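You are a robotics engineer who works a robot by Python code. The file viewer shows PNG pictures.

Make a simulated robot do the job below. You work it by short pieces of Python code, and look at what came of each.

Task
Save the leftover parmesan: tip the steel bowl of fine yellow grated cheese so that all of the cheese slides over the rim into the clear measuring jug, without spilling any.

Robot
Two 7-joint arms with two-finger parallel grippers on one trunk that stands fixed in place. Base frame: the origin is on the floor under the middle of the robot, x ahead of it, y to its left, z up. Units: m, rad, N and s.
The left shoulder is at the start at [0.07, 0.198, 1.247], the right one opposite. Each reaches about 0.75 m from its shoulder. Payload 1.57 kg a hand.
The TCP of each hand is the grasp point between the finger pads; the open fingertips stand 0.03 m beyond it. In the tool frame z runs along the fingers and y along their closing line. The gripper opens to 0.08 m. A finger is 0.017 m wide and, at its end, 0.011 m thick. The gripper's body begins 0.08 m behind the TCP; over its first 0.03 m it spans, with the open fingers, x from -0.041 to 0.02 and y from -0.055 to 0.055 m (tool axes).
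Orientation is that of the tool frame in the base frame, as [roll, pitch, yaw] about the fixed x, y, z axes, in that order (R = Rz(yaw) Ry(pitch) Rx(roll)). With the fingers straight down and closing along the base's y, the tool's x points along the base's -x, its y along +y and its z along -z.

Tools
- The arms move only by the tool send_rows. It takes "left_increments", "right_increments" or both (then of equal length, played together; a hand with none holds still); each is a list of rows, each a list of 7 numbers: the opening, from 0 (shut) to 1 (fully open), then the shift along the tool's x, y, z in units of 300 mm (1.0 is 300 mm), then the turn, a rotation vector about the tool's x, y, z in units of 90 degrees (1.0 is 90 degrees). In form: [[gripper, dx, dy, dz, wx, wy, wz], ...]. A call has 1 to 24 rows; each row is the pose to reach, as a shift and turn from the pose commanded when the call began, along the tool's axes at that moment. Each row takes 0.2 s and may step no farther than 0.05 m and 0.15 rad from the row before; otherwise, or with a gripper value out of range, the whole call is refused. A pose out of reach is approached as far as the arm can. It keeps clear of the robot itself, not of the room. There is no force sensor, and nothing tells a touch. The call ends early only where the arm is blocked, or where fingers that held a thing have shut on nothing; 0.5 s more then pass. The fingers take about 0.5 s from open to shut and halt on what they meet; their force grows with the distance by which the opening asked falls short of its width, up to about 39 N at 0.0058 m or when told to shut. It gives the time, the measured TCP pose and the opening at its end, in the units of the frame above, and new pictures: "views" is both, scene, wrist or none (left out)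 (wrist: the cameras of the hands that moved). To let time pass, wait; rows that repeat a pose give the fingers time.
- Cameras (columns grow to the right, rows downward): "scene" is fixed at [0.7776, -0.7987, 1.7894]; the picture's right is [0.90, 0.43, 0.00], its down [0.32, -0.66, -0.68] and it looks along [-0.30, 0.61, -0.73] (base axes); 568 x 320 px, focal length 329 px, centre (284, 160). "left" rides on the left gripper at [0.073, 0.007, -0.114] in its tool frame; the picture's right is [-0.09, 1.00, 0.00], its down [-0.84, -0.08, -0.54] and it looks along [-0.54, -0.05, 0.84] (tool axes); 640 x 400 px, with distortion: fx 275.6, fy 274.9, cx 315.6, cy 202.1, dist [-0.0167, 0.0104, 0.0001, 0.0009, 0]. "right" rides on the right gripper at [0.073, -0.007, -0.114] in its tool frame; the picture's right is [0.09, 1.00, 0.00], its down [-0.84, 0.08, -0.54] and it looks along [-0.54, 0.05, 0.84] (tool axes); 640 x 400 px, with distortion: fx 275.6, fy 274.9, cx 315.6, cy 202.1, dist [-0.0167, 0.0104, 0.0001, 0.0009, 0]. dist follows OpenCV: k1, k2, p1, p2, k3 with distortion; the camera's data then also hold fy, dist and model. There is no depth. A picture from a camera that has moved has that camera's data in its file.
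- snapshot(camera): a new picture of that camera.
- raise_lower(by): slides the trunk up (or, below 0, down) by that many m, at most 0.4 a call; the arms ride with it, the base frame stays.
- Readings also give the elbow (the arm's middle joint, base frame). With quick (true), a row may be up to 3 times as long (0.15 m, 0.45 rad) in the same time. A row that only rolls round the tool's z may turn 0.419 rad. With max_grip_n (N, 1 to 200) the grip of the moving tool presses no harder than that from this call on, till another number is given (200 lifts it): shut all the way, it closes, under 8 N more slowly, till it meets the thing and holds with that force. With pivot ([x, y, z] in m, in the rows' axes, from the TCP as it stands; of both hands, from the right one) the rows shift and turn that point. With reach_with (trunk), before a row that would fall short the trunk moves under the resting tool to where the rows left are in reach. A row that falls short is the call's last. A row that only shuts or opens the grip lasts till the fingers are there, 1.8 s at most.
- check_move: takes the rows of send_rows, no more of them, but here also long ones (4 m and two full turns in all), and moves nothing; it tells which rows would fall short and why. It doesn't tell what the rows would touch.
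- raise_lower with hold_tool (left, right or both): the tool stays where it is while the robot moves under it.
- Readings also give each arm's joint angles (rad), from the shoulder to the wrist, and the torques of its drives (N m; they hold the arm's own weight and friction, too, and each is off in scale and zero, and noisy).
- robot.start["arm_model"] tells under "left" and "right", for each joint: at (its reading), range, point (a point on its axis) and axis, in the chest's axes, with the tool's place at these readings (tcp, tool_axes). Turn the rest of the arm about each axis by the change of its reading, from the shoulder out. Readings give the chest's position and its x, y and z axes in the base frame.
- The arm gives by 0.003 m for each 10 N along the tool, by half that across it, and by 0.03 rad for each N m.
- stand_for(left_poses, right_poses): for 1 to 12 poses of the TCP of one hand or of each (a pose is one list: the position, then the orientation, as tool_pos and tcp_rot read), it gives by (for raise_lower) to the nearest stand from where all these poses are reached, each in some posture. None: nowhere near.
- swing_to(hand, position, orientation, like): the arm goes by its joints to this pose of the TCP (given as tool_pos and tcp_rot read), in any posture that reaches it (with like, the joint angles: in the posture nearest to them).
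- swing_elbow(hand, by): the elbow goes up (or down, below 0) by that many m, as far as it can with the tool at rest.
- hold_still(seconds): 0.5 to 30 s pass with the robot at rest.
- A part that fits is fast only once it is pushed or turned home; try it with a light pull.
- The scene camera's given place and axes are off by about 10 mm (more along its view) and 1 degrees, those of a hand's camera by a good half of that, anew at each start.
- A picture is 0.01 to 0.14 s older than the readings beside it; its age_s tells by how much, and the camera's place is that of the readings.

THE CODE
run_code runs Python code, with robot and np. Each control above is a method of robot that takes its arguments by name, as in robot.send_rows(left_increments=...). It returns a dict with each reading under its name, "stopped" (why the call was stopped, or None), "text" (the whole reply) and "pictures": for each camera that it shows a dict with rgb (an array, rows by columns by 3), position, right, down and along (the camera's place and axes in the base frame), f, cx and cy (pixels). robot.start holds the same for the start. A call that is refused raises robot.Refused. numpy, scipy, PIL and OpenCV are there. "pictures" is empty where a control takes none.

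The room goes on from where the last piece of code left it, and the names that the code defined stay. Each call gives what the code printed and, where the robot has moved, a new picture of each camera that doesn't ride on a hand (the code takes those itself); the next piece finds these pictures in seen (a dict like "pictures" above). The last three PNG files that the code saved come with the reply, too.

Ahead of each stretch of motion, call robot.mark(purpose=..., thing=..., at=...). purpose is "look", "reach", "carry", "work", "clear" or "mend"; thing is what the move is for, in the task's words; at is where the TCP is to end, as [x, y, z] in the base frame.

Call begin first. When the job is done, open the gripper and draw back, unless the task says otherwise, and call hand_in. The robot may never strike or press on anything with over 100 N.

Request:
begin()

```text
The code runs in /workdir/runs/start0.
clock: 0.0
left_tool_pos: [0.3908, -0.0338, 1.3808]
left_tcp_rot: [-3.14, -0.001, -3.14]
left_gripper_width: 0.0801
left_joint angles: [2.543, -0.051, -1.676, 0.911, 2.478, -2.009, 1.124]
left_joint torques: [9.27, 4.08, 2.69, -4.32, -0.83, -0.01, 0.0]
left_elbow: [0.213, 0.1555, 1.451]
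right_tool_pos: [0.2891, -0.3532, 1.3647]
right_tcp_rot: [3.14, -0.002, 3.141]
right_gripper_width: 0.0799
right_joint angles: [0.36, 2.4, 0.283, 1.693, 2.545, -2.011, 0.323]
right_joint torques: [2.67, 4.32, 3.74, -4.64, -0.75, -0.02, -0.02]
right_elbow: [0.0282, -0.3625, 1.4334]
trunk travel left (down, up): [-0.82, 0.12]
chest position: [0.0019, -0.0015, 1.246]
chest axes: [[1.0, 0.0, -0.0017], [0.0, 1.0, 0.0013], [0.0017, -0.0013, 1.0]]
at 0 s; pictures: scene
```

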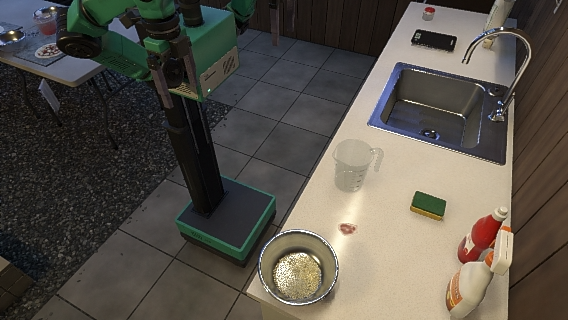

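```python
from PIL import Image
import json
print({k:v for k,v in robot.start.items() if k not in('pictures','text')})
P={}
for c in ['scene','left','right']:
    r=robot.snapshot(camera=c)
    p=r['pictures'][c]; P[c]=p
    print(c,{k:v for k,v in p.items() if k!='rgb'})
    im=Image.fromarray(p['rgb'])
    im.resize((im.width*2,im.height*2),Image.LANCZOS).save(c+'.png')
```

```text
{'stopped': None, 'clock': 0.0, 'left_tool_pos': [0.3908, -0.0338, 1.3808], 'left_tcp_rot': [-3.14, -0.001, -3.14], 'left_gripper_width': 0.0801, 'left_joint angles': [2.543, -0.051, -1.676, 0.911, 2.478, -2.009, 1.124], 'left_joint torques': [9.27, 4.08, 2.69, -4.32, -0.83, -0.01, 0.0], 'left_elbow': [0.213, 0.1555, 1.451], 'right_tool_pos': [0.2891, -0.3532, 1.3647], 'right_tcp_rot': [3.14, -0.002, 3.141], 'right_gripper_width': 0.0799, 'right_joint angles': [0.36, 2.4, 0.283, 1.693, 2.545, -2.011, 0.323], 'right_joint torques': [2.67, 4.32, 3.74, -4.64, -0.75, -0.02, -0.02], 'right_elbow': [0.0282, -0.3625, 1.4334], 'trunk travel left (down, up)': [-0.82, 0.12], 'chest position': [0.0019, -0.0015, 1.246], 'chest axes': [[1.0, 0.0, -0.0017], [0.0, 1.0, 0.0013], [0.0017, -0.0013, 1.0]], 'arm_model': {'left': {'at': [2.54364, -0.05009, -1.67604, 0.91054, 2.47854, -2.00905, 1.12486], 'range': [[-1.15192, 2.96706], [-0.40143, 2.56563], [-2.56563, 2.56563], [0.03491, 2.51327], [-2.86234, 2.86234], [-2.00713, 2.00713], [-3.00197, 3.00197]], 'point': [[0.0679, 0.1351, 0.0002], [0.0679, 0.2, 0.0002], [0.11, 0.1963, 0.0621], [0.2097, 0.1601, 0.2039], [0.2567, 0.1016, 0.2628], [0.3841, -0.0314, 0.3461], [0.3844, -0.0316, 0.2911]], 'axis': [[0.0, -1.0, 0.0013], [-0.8274, 0.0007, 0.5616], [-0.5609, 0.049, -0.8265], [0.8258, 0.1043, -0.5542], [-0.3906, 0.8146, -0.4287], [-0.9012, -0.4333, -0.0023], [-0.0041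, 0.0033, 1.0]], 'slides': [False, False, False, False, False, False, False], 'tcp': [0.385, -0.0321, 0.1361], 'tool_axes': [[-1.0, -0.0022, -0.0041], [-0.0022, 1.0, -0.0034], [0.0041, -0.0033, -1.0]]}, 'right': {'at': [0.36006, 2.39948, 0.28274, 1.69367, 2.54382, -2.01114, 0.32306], 'range': [[-1.15192, 2.96706], [-0.40143, 2.56563], [-2.56563, 2.56563], [0.03491, 2.51327], [-2.86234, 2.86234], [-2.00713, 2.00713], [-3.00197, 3.00197]], 'point': [[0.0679, -0.1319, 0.0006], [0.0679, -0.1968, 0.0007], [0.0484, -0.2473, 0.0524], [0.0259, -0.3596, 0.1875], [0.0997, -0.3513, 0.2473], [0.2841, -0.3501, 0.3303], [0.2842, -0.3501, 0.2753]], 'axis': [[0.0, -1.0, 0.0013], [-0.9353, -0.0005, -0.3539], [-0.2609, -0.6749, 0.6902], [-0.4906, 0.7085, 0.5073], [0.8571, 0.2874, 0.4275], [0.3171, -0.9484, 0.0017], [0.0019, -0.0011, -1.0]], 'slides': [False, False, False, False, False, False, False], 'tcp': [0.2845, -0.3503, 0.1203], 'tool_axes': [[-1.0, 0.0003, -0.0019], [0.0003, 1.0, -0.0011], [0.0019, -0.0011, -1.0]]}}}
scene {'position': array([ 0.7776, -0.7987,  1.7894]), 'right': array([0.9006, 0.4346, 0.    ]), 'down': array([ 0.3185, -0.6601, -0.6803]), 'along': array([-0.2957,  0.6127, -0.7329]), 'f': 328.6, 'cx': 284.0, 'cy': 160.0, 'age_s': 0.137}
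left {'position': array([ 0.3162, -0.03  ,  1.4953]), 'right': array([ 0.0894,  0.996 , -0.0011]), 'down': array([ 0.8365, -0.0745,  0.5427]), 'along': array([ 0.5405, -0.0494, -0.8399]), 'f': 275.6, 'cx': 315.6, 'cy': 202.1, 'fy': 274.9, 'dist': array([-0.0167,  0.0104,  0.0001,  0.0009,  0.    ]), 'model': 'radial', 'age_s': 0.14}
right {'position': array([ 0.2149, -0.3599,  1.4792]), 'right': array([-0.0934,  0.9957,  0.0011]), 'down': array([0.8371, 0.078 , 0.5415]), 'along': array([ 0.539 ,  0.0514, -0.8407]), 'f': 275.6, 'cx': 315.6, 'cy': 202.1, 'fy': 274.9, 'dist': array([-0.0167,  0.0104,  0.0001,  0.0009,  0.    ]), 'model': 'radial', 'age_s': 0.132}
at 0 s; pictures: scene.png, left.png, right.png
```

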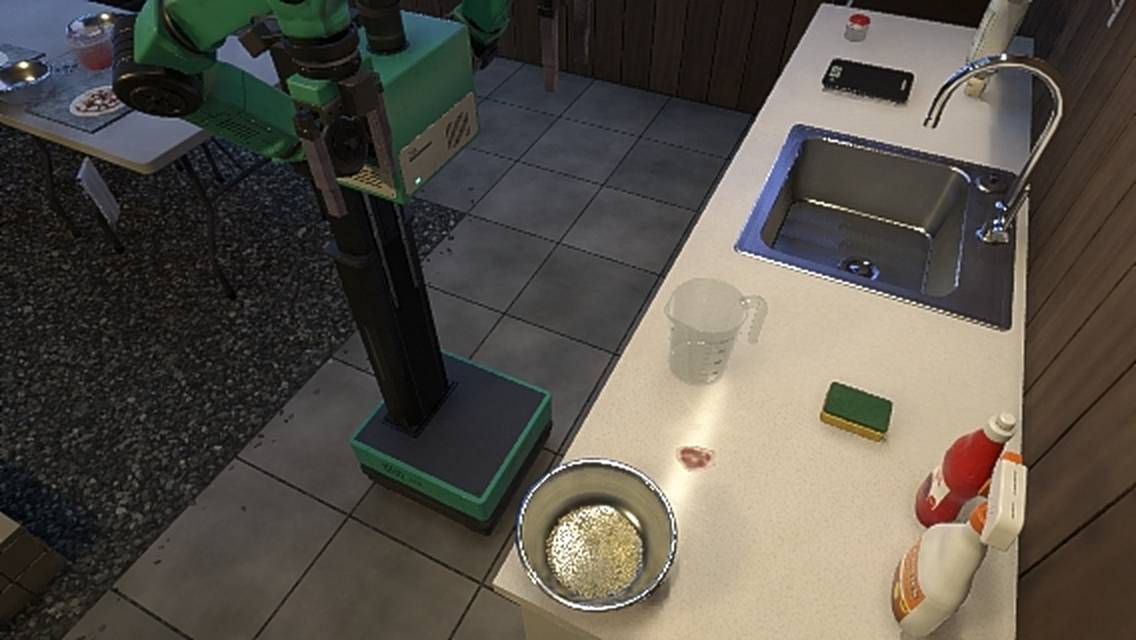

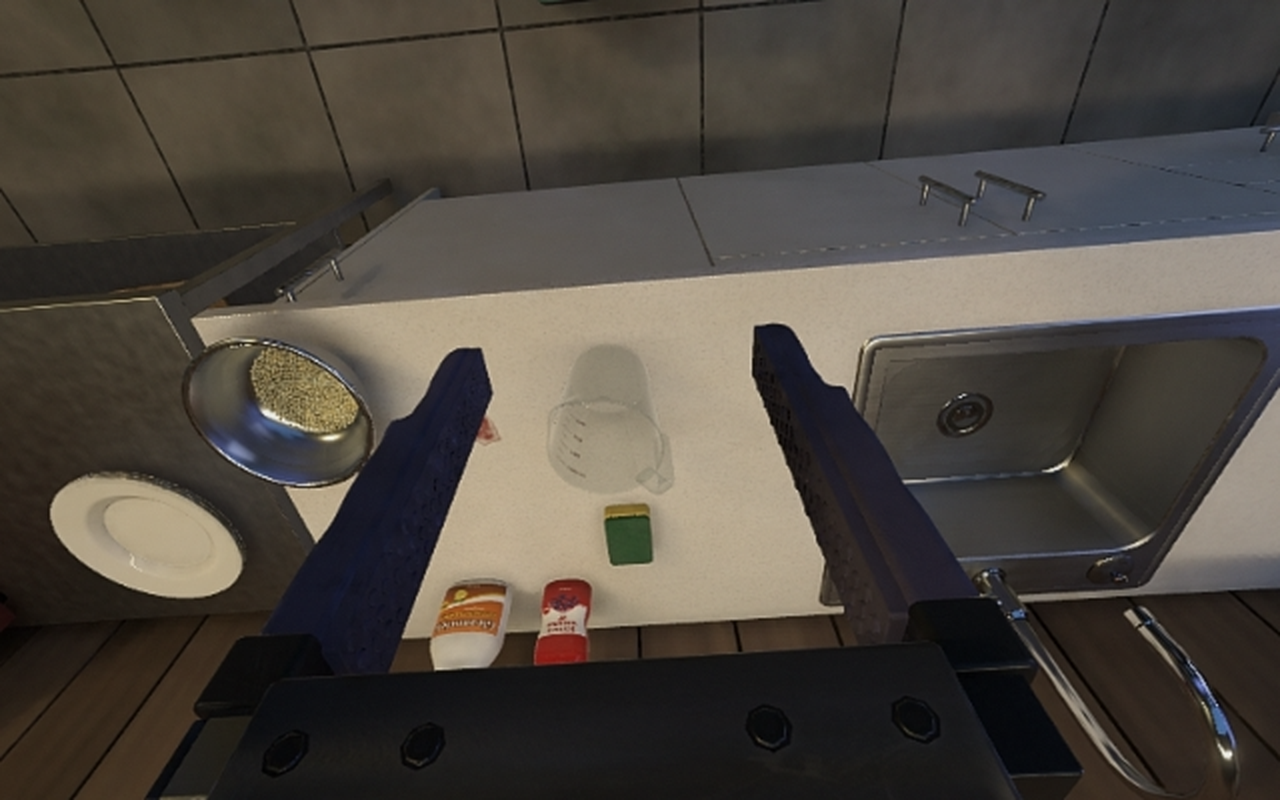

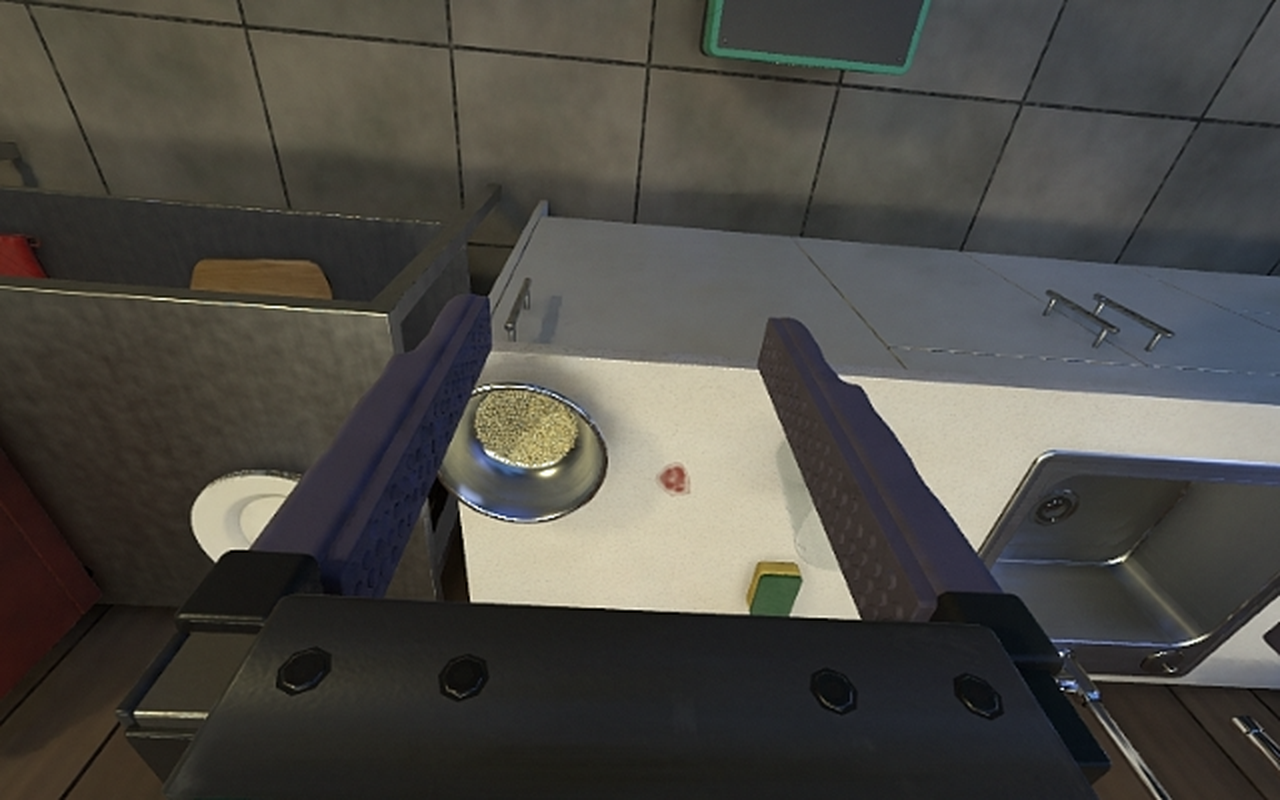

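```python
import cv2
from scipy.spatial.transform import Rotation as Rot
from scipy.optimize import least_squares
def Rc(p): return np.array([p['right'],p['down'],p['along']]).T
def KD(p):
    return np.array([[p['f'],0,p['cx']],[0,p.get('fy',p['f']),p['cy']],[0,0,1.]]), np.array(p.get('dist',np.zeros(5)),float)
def ray(p,u,v):
    K,D=KD(p)
    x=cv2.undistortPoints(np.array([[[u,v]]],float),K,D)[0,0]
    d=Rc(p)@np.array([x[0],x[1],1]); return d/np.linalg.norm(d)
def proj(p,X):
    X=np.atleast_2d(np.array(X,float)); K,D=KD(p)
    Y=(X-p['position'])@Rc(p)
    return cv2.projectPoints(Y.reshape(-1,1,3),np.zeros(3),np.zeros(3),K,D)[0].reshape(-1,2)
def onz(p,u,v,z):
    d=ray(p,u,v); return p['position']+d*(z-p['position'][2])/d[2]
def tri(obs):
    A=np.zeros((3,3));b=np.zeros(3)
    for p,u,v in obs:
        d=ray(p,u,v);M=np.eye(3)-np.outer(d,d);A+=M;b+=M@p['position']
    X=np.linalg.solve(A,b)
    return X,[np.round(proj(p,X)[0]-[u,v],1) for p,u,v in obs]
def crop(p,x0,y0,x1,y1,s,name,pts=None,grid=10,gain=1):
    rgb=p['rgb'] if isinstance(p,dict) else p
    im=cv2.resize(np.clip(rgb[y0:y1,x0:x1].astype(float)*gain,0,255).astype(np.uint8),None,fx=s,fy=s,interpolation=cv2.INTER_CUBIC)
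    im=np.ascontiguousarray(im)
    if grid:
        for x in range((x0//grid+1)*grid,x1,grid):
            X=int((x-x0+.5)*s); cv2.line(im,(X,0),(X,8),(255,255,0),1); cv2.putText(im,str(x),(X-12,20),0,.35,(255,255,0),1)
        for y in range((y0//grid+1)*grid,y1,grid):
            Y=int((y-y0+.5)*s); cv2.line(im,(0,Y),(8,Y),(255,255,0),1); cv2.putText(im,str(y),(10,Y+4),0,.35,(255,255,0),1)
    if pts is not None:
        for u,v in pts: cv2.circle(im,(int((u-x0+.5)*s),int((v-y0+.5)*s)),1,(255,0,0),-1)
    Image.fromarray(im).save(name)
np.set_printoptions(precision=4,suppress=True)
S,L,R_=P['scene'],P['left'],P['right']
print('stain',tri([(S,347.5,228.5),(R_,337,239.5),(L,242,215)]))
print('drain',tri([(S,429.5,134),(R_,527,253.5),(L,482.5,207)]))
print('sponge',tri([(S,428.5,202.5),(L,314,270)]))
print('corner',tri([(S,246,292),(L,96,159)]))
crop(S,240,120,400,320,5,'a.png')
crop(L,80,150,350,260,5,'b.png')
crop(R_,200,165,440,300,5,'c.png')
```

```text
stain (array([ 0.7127, -0.2512,  0.91  ]), [array([-4.5,  2.6]), array([1. , 5.3]), array([ 2.9, -1.2])])
drain (array([0.885 , 0.5087, 0.7211]), [array([-4.8,  4.4]), array([-0.6,  5.8]), array([ 6.6, -0.3])])
sponge (array([ 0.9118, -0.0797,  0.9497]), [array([-4.4,  2.6]), array([3.2, 4.3])])
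corner (array([ 0.5337, -0.5461,  0.9199]), [array([-3.8, -0. ]), array([4.1, 3.1])])
at 0 s; pictures: a.png, b.png, c.png
```

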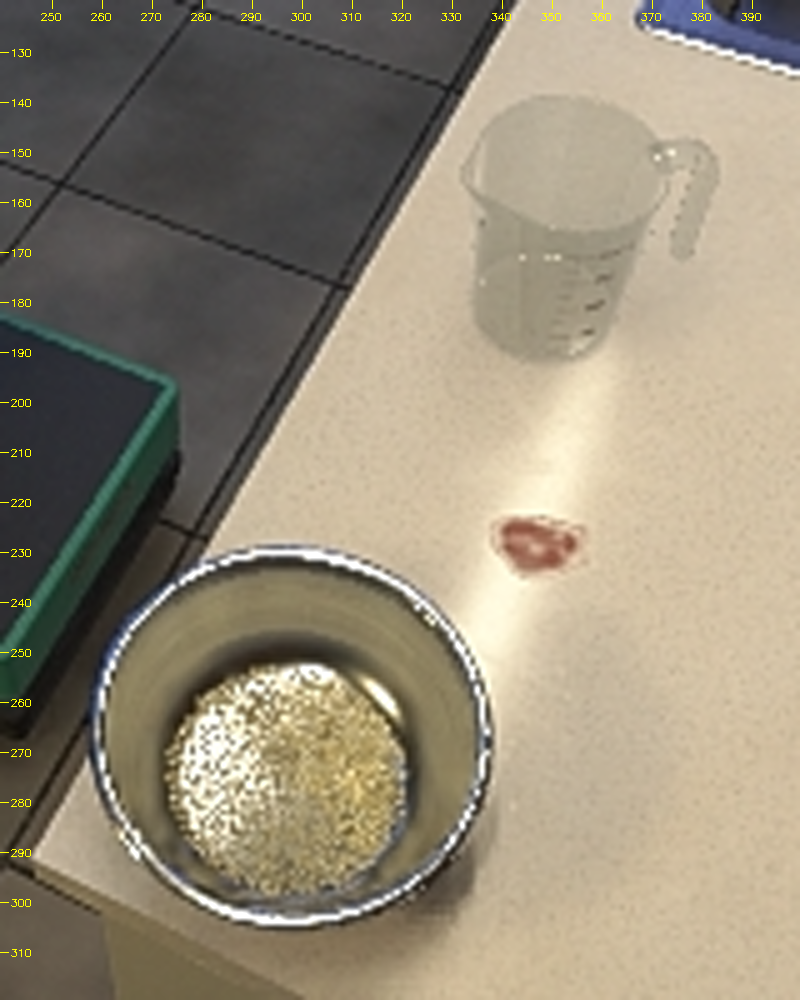

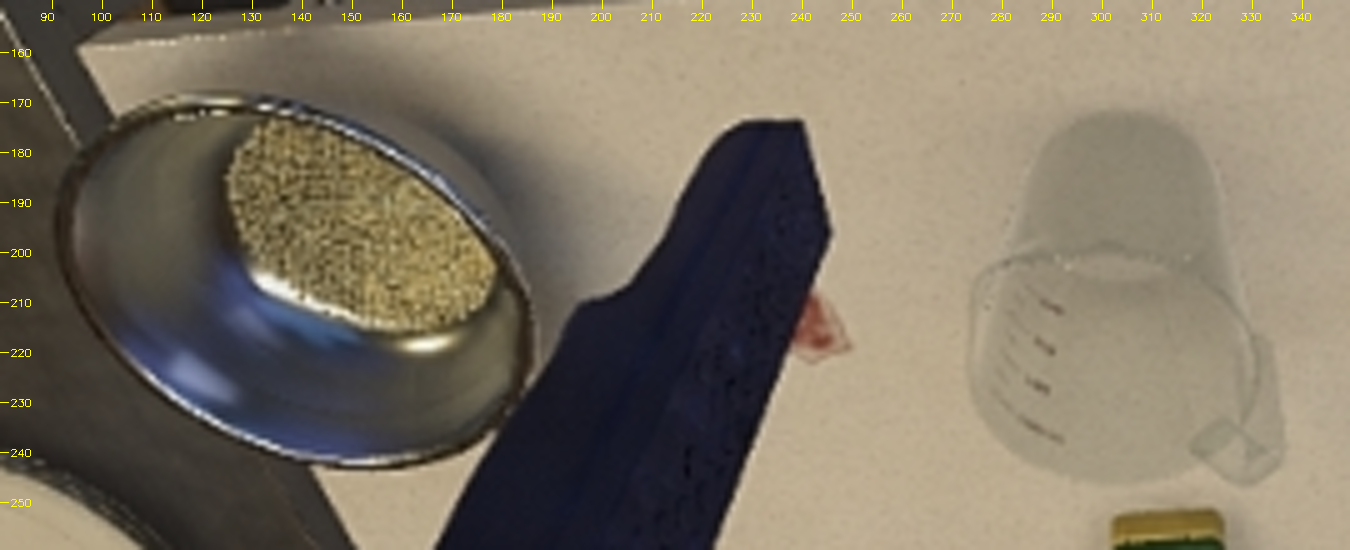

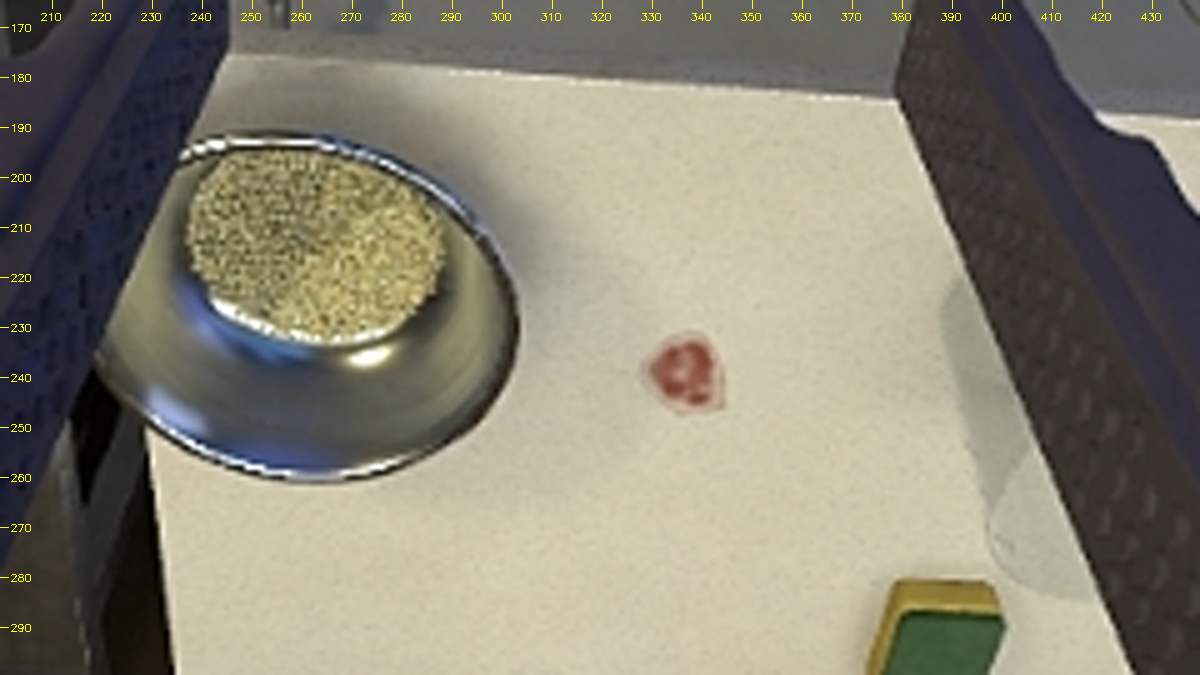

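```python
crop(S,150,20,400,320,4,'a.png',gain=1.8)
crop(S,350,40,540,240,5,'b.png')
crop(L,230,0,640,310,3,'c.png',grid=20,gain=1.5)
```

```text
at 0 s; pictures: a.png, b.png, c.png
```

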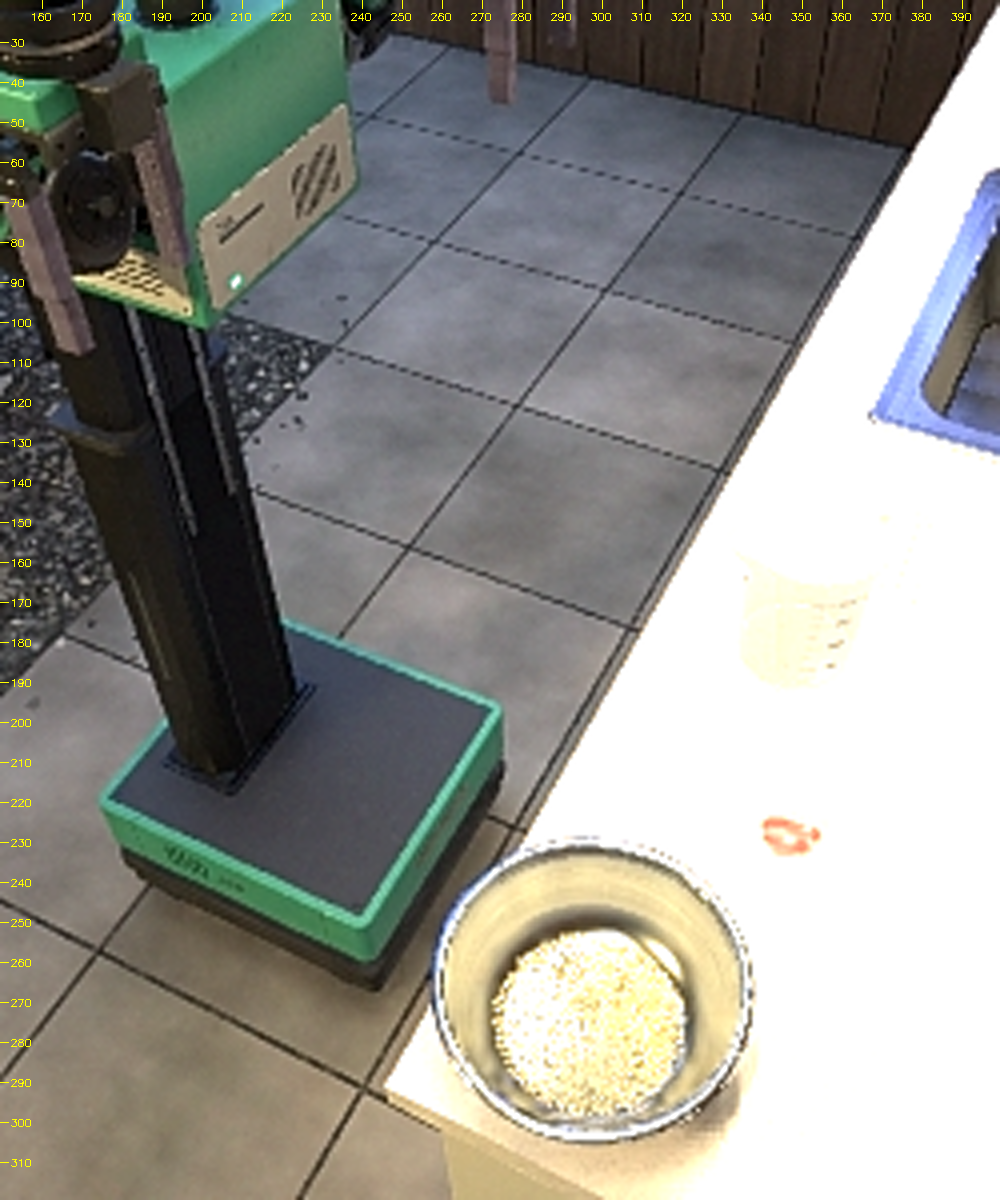

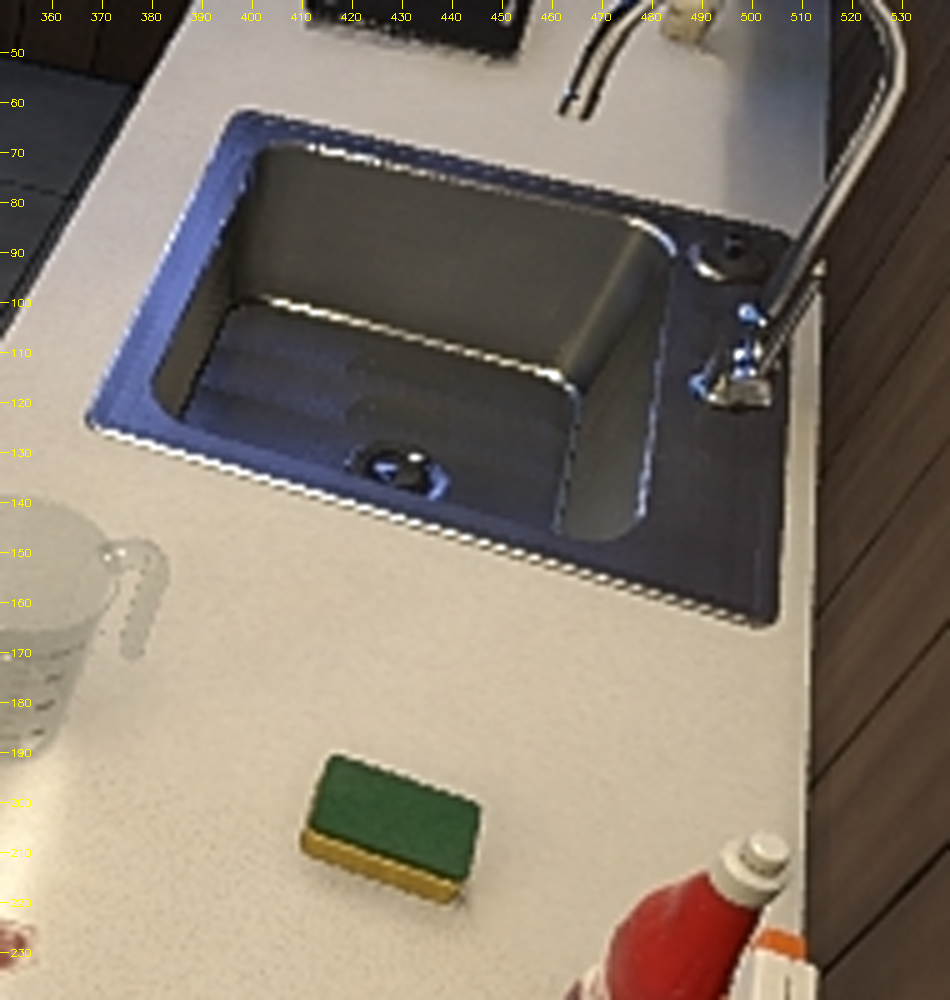

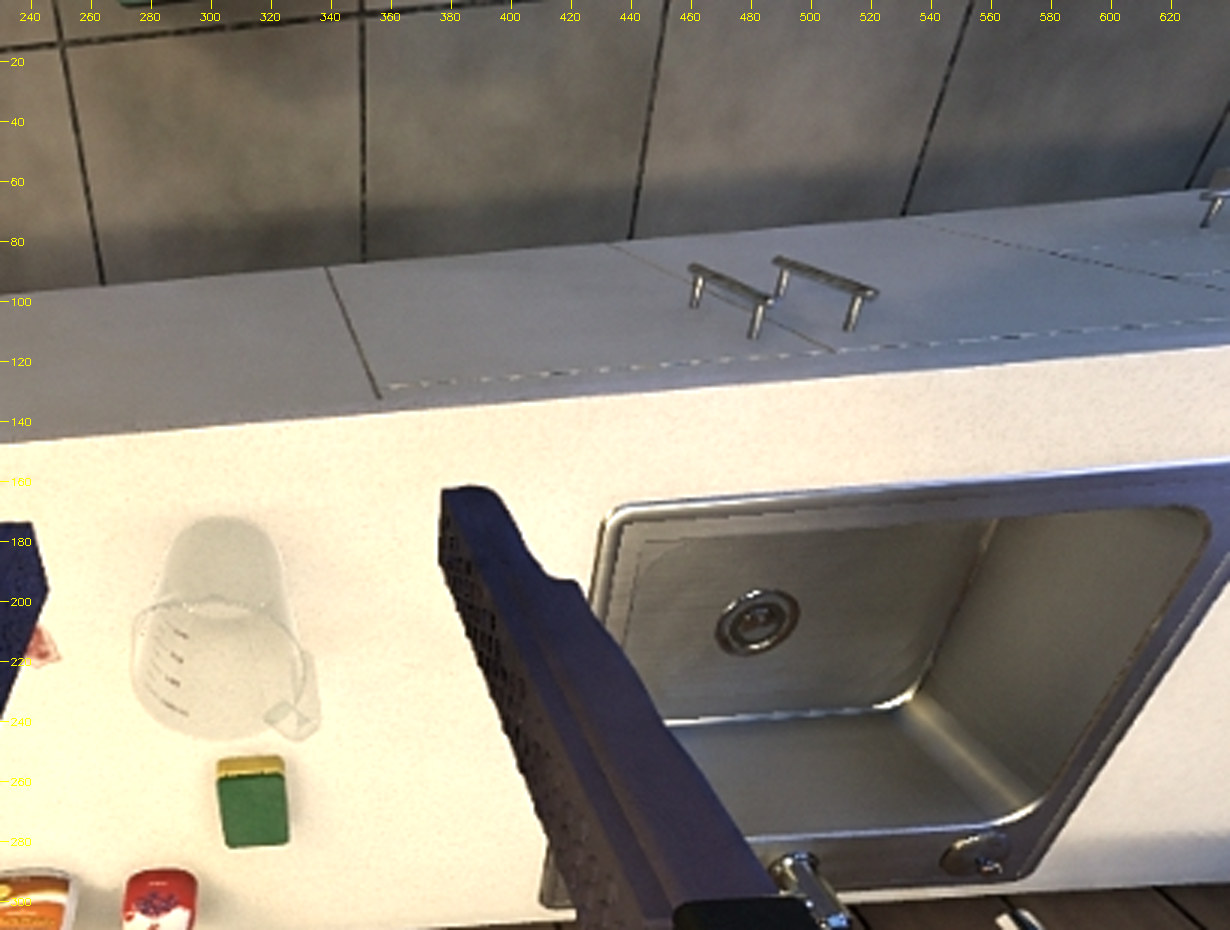

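```python
crop(R_,200,0,640,200,3,'a.png',grid=20,gain=1.5)
crop(R_,340,130,640,360,4,'b.png')
crop(L,0,0,300,200,4,'c.png',grid=20,gain=1.5)
```

```text
at 0 s; pictures: a.png, b.png, c.png
```

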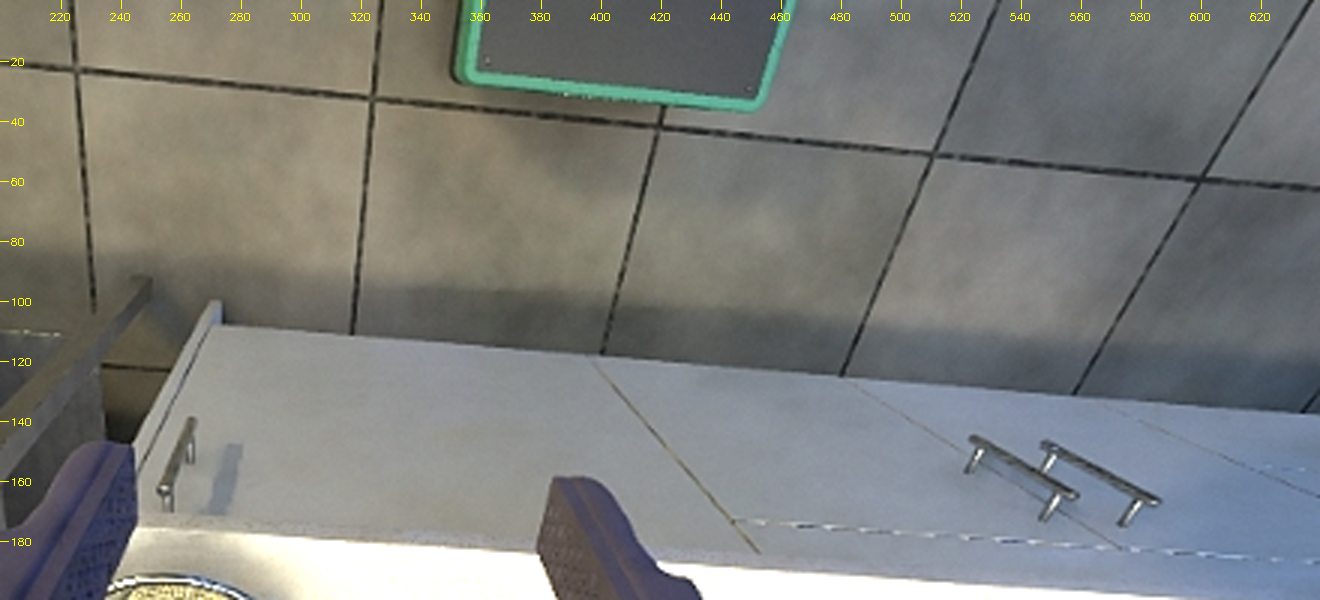

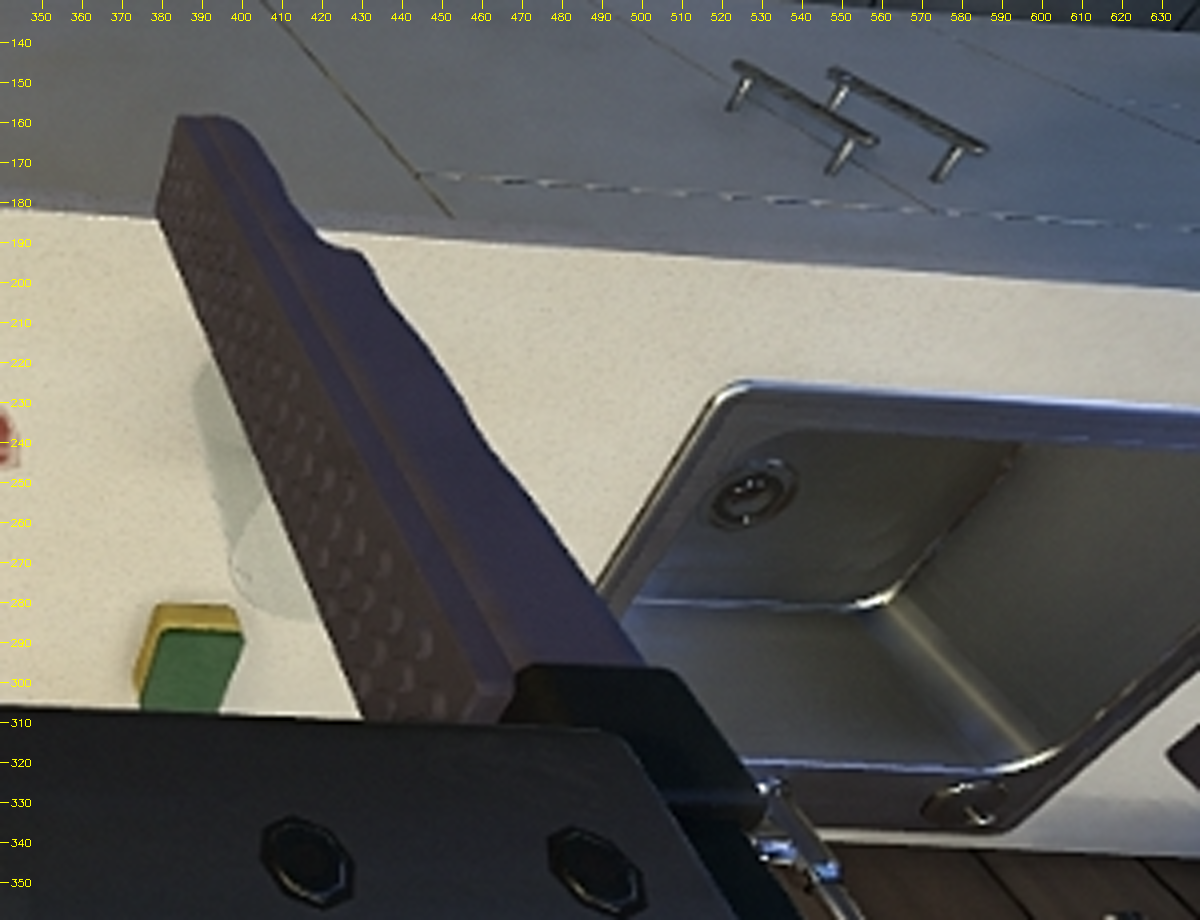

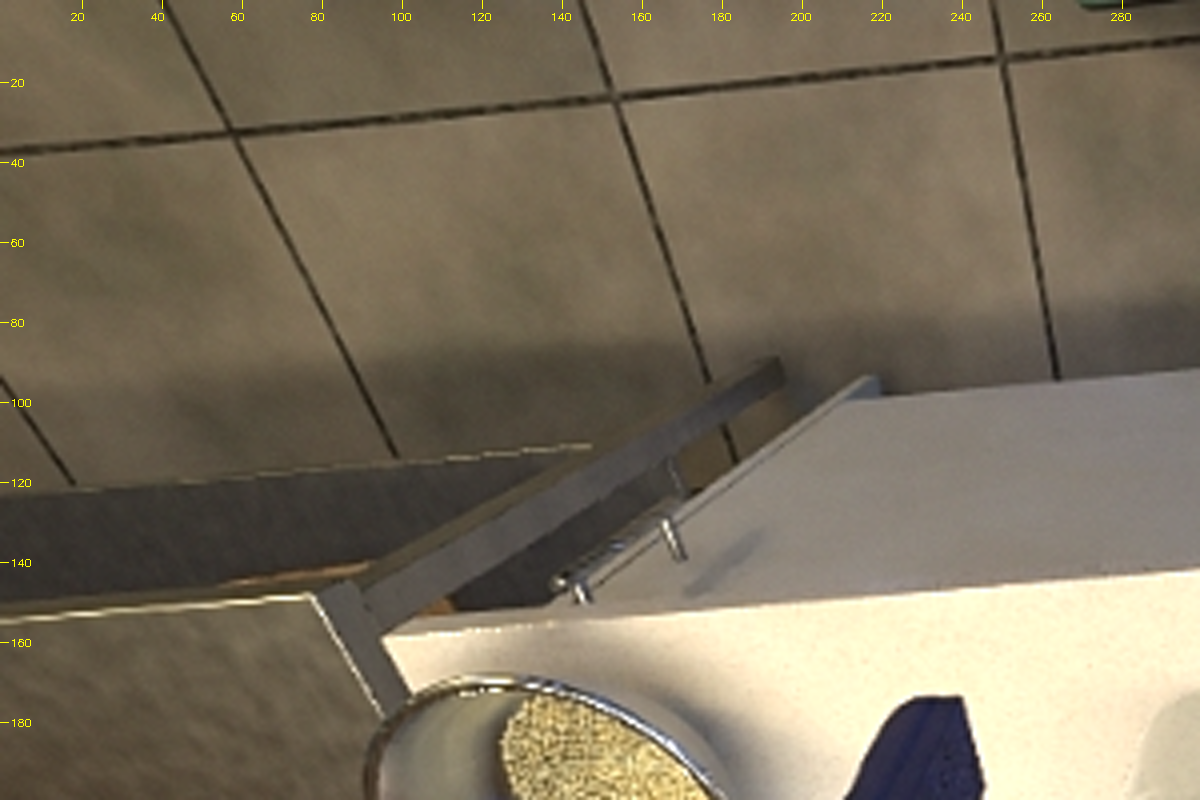

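```python
st=robot.start
def pose(r,h): return np.array(r[h+'_tool_pos']),Rot.from_euler('xyz',r[h+'_tcp_rot']).as_matrix()
def corr(p,c):
    q=dict(p); R0=Rc(p); U,_,V=np.linalg.svd(R0);R0=U@V
    R=R0@Rot.from_rotvec(c[3:]).as_matrix()
    q['position']=p['position']+R0@c[:3]; q['right'],q['down'],q['along']=R.T; return q
floor={'S':[(-1,-1,174.75,257.25),(0,-1,240,292.5),(-1,1,251.75,156.25),(-1,2,278.75,121),(-1,3,300.5,92),(-1,4,319.5,67.75),(0,0,278.5,226.5),(0,1,307,176.5),(0,2,330,137.25),(-2,3,258.5,80),(-2,4,279.5,57.75)],
'R':[(0,-2,225.5,22.8),(0,-1,323.8,32.2),(0,0,419.5,41.8),(0,1,510.8,50.8),(0,2,599.8,59.2)],
'L':[(0,-3,57.75,32.75),(0,-2,153.25,23.75),(0,-1,250,14.25),(0,0,350.2,4.5)]}
lm=[{'S':(347,228.5),'R':(336.5,239.3)},{'S':(246,291),'L':(95.3,158.5)},{'S':(429,134),'L':(482,206.7),'R':(527.3,253.3)},
{'S':(416,190),'L':(325,256.5),'R':(400.5,286.7)},{'S':(410.5,205),'L':(301.7,258),'R':(379.5,286.7)},{'S':(446,200.5),'L':(326,280.5)},{'S':(443,215.5),'L':(305,282)},
{'L':(461,101.2),'R':(522,156.3)},{'L':(480.7,111.8),'R':(547,172)},{'L':(512.3,109.2),'R':(573,174)}]
C0={'S':S,'L':L,'R':R_}
pl,Rl=pose(st,'left');pr,Rr=pose(st,'right')
known=[('S',pr+Rr@[0,-.0455,.03],(169.5,106.5),1.5),('S',pr+Rr@[0,.0455,.03],(193.5,85),1.5),('S',pl+Rl@[0,-.0455,.03],(275,44.5),1.5)]
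fing=[('R',pr,Rr,1,1,(384.3,158.5)),('R',pr,Rr,-1,1,(378.5,183)),('R',pr,Rr,1,-1,(244,148)),('R',pr,Rr,-1,-1,(245.5,174)),
('L',pl,Rl,1,1,(377,162.7)),('L',pl,Rl,-1,1,(376,186)),('L',pl,Rl,1,-1,(240.3,173.7)),('L',pl,Rl,-1,-1,(246,196))]
for c,p,R,a,b,uv in fing: print(c,proj(C0[c],p+R@[a*.0085,b*.04,.03])[0]-uv)
def cv_(x0,y0,s,pts): return [(x0+X/s-.5,y0+Y/s-.5) for X,Y in pts]
rimB={'S':cv_(240,120,5,[(90,725),(280,544),(494,742),(300,928),(143,605),(430,600),(440,870),(146,868)]),
'L':cv_(80,150,5,[(54,225),(215,94),(535,335),(370,470),(100,125),(420,168),(150,390),(490,435)]),
'R':cv_(200,165,5,[(265,130),(520,325),(325,484),(440,188),(160,432),(470,430)])}
rimJ={'S':cv_(240,120,5,[(555,95),(490,122),(630,116),(668,180),(640,220),(580,233),(530,222)]),
'L':cv_(80,150,5,[(1105,243),(1210,283),(1260,370),(1120,484),(1020,450),(970,370)]),
'R':cv_(200,165,5,[(988,525),(1020,575),(1085,601),(1020,462)])}
X0=[tri([(C0[c],*uv) for c,uv in l.items()])[0] for l in lm]
def circ_res(cam,pts,c):
    out=[]
    for u,v in pts:
        X=onz(cam,u,v,c[2]); d=X[:2]-c[:2]; Y=np.r_[c[:2]+d/np.linalg.norm(d)*c[3],c[2]]
        out.append((np.linalg.norm(d)-c[3])*cam['f']/np.linalg.norm(X-cam['position']))
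    return out
def res(x):
    C={k:corr(C0[k],x[6*i:6*i+6]) for i,k in enumerate('SLR')}
    r=list(x[0:3]/[.01,.01,.015])+list(x[3:6]/.0175)+list(x[6:9]/.006)+list(x[9:12]/.01)+list(x[12:15]/.006)+list(x[15:18]/.01)
    gx,gy,a,b,th=x[18:23]
    for c in floor:
        for i,j,u,v in floor[c]:
            X=[gx+i*a*np.cos(th)-j*b*np.sin(th),gy+i*a*np.sin(th)+j*b*np.cos(th),0]
            r+=list((proj(C[c],X)[0]-[u,v])/.5)
    X=x[31:].reshape(-1,3)
    for l,Xi in zip(lm,X):
        for c,uv in l.items(): r+=list((proj(C[c],Xi)[0]-uv)/.7)
    r.append((X[0,2]-X[1,2])/.002)
    for c,Xk,uv,s in known: r+=list((proj(C[c],Xk)[0]-uv)/s)
    for c,p,R,a,b,uv in fing: r+=list((proj(C[c],p+R@[a*.0085,b*.04,.03])[0]-uv)/3)
    for c in rimB: r+=list(np.array(circ_res(C[c],rimB[c],x[23:27]))/.6)
    for c in rimJ: r+=list(np.array(circ_res(C[c],rimJ[c],x[27:31]))/.9)
    return np.array(r)
x0=np.r_[np.zeros(18),.2,.1,.45,.45,0,.65,-.47,1.0,.1,.64,-.1,1.05,.055,np.ravel(X0)]
sol=least_squares(res,x0,loss='soft_l1');x=sol.x
sd=np.sqrt(np.diag(np.linalg.inv(sol.jac.T@sol.jac)))
print(x[:18].reshape(3,6),x[18:23],'\nbowl',x[23:27],sd[23:27],'\njug',x[27:31],sd[27:31]);print(x[31:].reshape(-1,3));print(np.round(res(x),1))
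CC={'scene':x[0:6],'left':x[6:12],'right':x[12:18]}
Sc,Lc,Rcc=corr(S,CC['scene']),corr(L,CC['left']),corr(R_,CC['right'])
bowl=x[23:27].copy();jug=x[27:31].copy()
```

```text
R [0.9543 9.8065]
R [ 0.3576 10.3271]
R [1.7986 8.2426]
R [1.495  8.5201]
L [13.1695 -6.4404]
L [12.6107 -3.4667]
L [10.3113 -5.7167]
L [10.6583 -3.0011]
[[-0.0042  0.008   0.0009 -0.0023 -0.0115  0.0045]
 [ 0.0044 -0.0027 -0.0047 -0.0018  0.0121  0.0001]
 [ 0.0005  0.0047 -0.0011 -0.0069  0.0015  0.015 ]] [ 0.2496  0.1457  0.4494  0.4486 -0.0037] 
bowl [ 0.6329 -0.4524  0.9767  0.104 ] [0.0029 0.0024 0.0024 0.0006] 
jug [ 0.6519 -0.0763  1.0505  0.0594] [0.0027 0.0021 0.0026 0.0007]
[[ 0.7094 -0.255   0.9073]
 [ 0.5287 -0.5507  0.9068]
 [ 0.8767  0.5006  0.7324]
 [ 0.8661 -0.0397  0.9288]
 [ 0.8622 -0.1063  0.9332]
 [ 0.9579 -0.0427  0.9353]
 [ 0.9571 -0.1056  0.9368]
 [ 0.5714  0.4563  0.5353]
 [ 0.5716  0.4561  0.6663]
 [ 0.5724  0.5498  0.6648]]
[-0.4  0.8  0.1 -0.1 -0.7  0.3  0.7 -0.5 -0.8 -0.2  1.2  0.   0.1  0.8
 -0.2 -0.7  0.1  1.5 -0.2  0.5  1.4 -2.   0.2  0.4  0.3  0.1  1.2  0.
  0.2  0.1 -0.4 -0.3  0.1 -0.  -0.4 -0.4 -0.8  0.1 -0.4  0.1 -0.7 -0.5
  0.4 -0.1 -0.6 -0.1 -0.   0.5  0.6  0.4  0.7 -0.  -0.4  0.2  0.1 -0.1
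 -0.7 -0.2  0.1  0.3  0.2 -0.2  0.2 -0.2 -0.2  0.  -0.4 -0.1  0.5  0.3
 -0.5 -0.1 -0.5  1.4 -0.1  0.2  1.1  0.3  0.2  0.2 -0.6  0.5  1.1 -0.6
  0.  -0.  -0.  -0.  -0.   0.   0.   0.  -0.   0.1  0.  -0.1  0.1 -0.3
 -0.1  0.3  0.  -0.1 -0.1  0.1  0.2 -0.5 -0.2  0.1 -0.3  0.3 -0.5 -0.5
 -0.3 -0.5  0.   0.  -0.2  0.1  0.  -0.  -0.3 -0.   0.3  0.4 -0.2  0.6
  0.4 -0.   0.4  0.2 -0.3 -0.3  0.1 -0.   0.3 -0.4  0.1  0.6 -0.1  0.4
 -1.3  0.3  0.2  1.2 -0.1  0.7 -0.5 -1.  -0.5  0.1 -0.2 -0.4 -0.2  0.1
  0.   0.1  1.7 -0.7 -0.1  0.8 -0.5 -0.2  0.2 -0.7  0.9 -0.1]
at 0 s; pictures: none, as the robot has not moved
```

```python
def avg(cam,n=6):
    ps=[robot.snapshot(camera=cam)['pictures'][cam] for _ in range(n)]
    q=corr(ps[0],CC[cam]); q['raw']=ps[0]; q['rgb']=np.mean([p['rgb'] for p in ps],0).round().astype(np.uint8); return q
Sa,La,Ra=avg('scene',3),avg('left',3),avg('right',3)
ch={'S':cv_(240,120,5,[(164,775),(295,661),(407,775),(285,895),(200,695),(378,700),(195,858)]),
'L':cv_(80,150,5,[(226,190),(255,265),(330,310),(420,334),(480,310),(250,130)]),
'R':cv_(200,165,5,[(187,232),(215,293),(330,340),(420,305),(445,250),(215,170),(410,185)])}
Cc={'S':Sc,'L':Lc,'R':Rcc}
s2=least_squares(lambda c:np.concatenate([circ_res(Cc[k],ch[k],c) for k in ch]),[.63,-.45,.92,.06]);print(s2.x,s2.fun)
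def circ(c,n=60):
    t=np.linspace(0,2*np.pi,n,endpoint=False);return np.c_[c[0]+c[3]*np.cos(t),c[1]+c[3]*np.sin(t),np.full(n,c[2])]
crop(Sa,250,220,350,315,10,'a.png')
crop(La,85,160,195,250,10,'b.png',gain=1.4)
crop(Ra,210,180,315,270,10,'c.png')
print(robot.snapshot(camera='scene').keys())
```

```text
[ 0.6319 -0.4532  0.914   0.0649] [ 0.6433  0.4874  0.2662  0.1585  0.319   0.8315  0.8986 -0.1858  0.5572
 -1.2942  0.612   0.8138  0.1652 -0.0392 -0.3797 -0.752  -0.4499  0.0302
 -0.6247 -1.5839]
dict_keys(['stopped', 'text', 'taken', 'pictures'])
at 0 s; pictures: a.png, b.png, c.png
```

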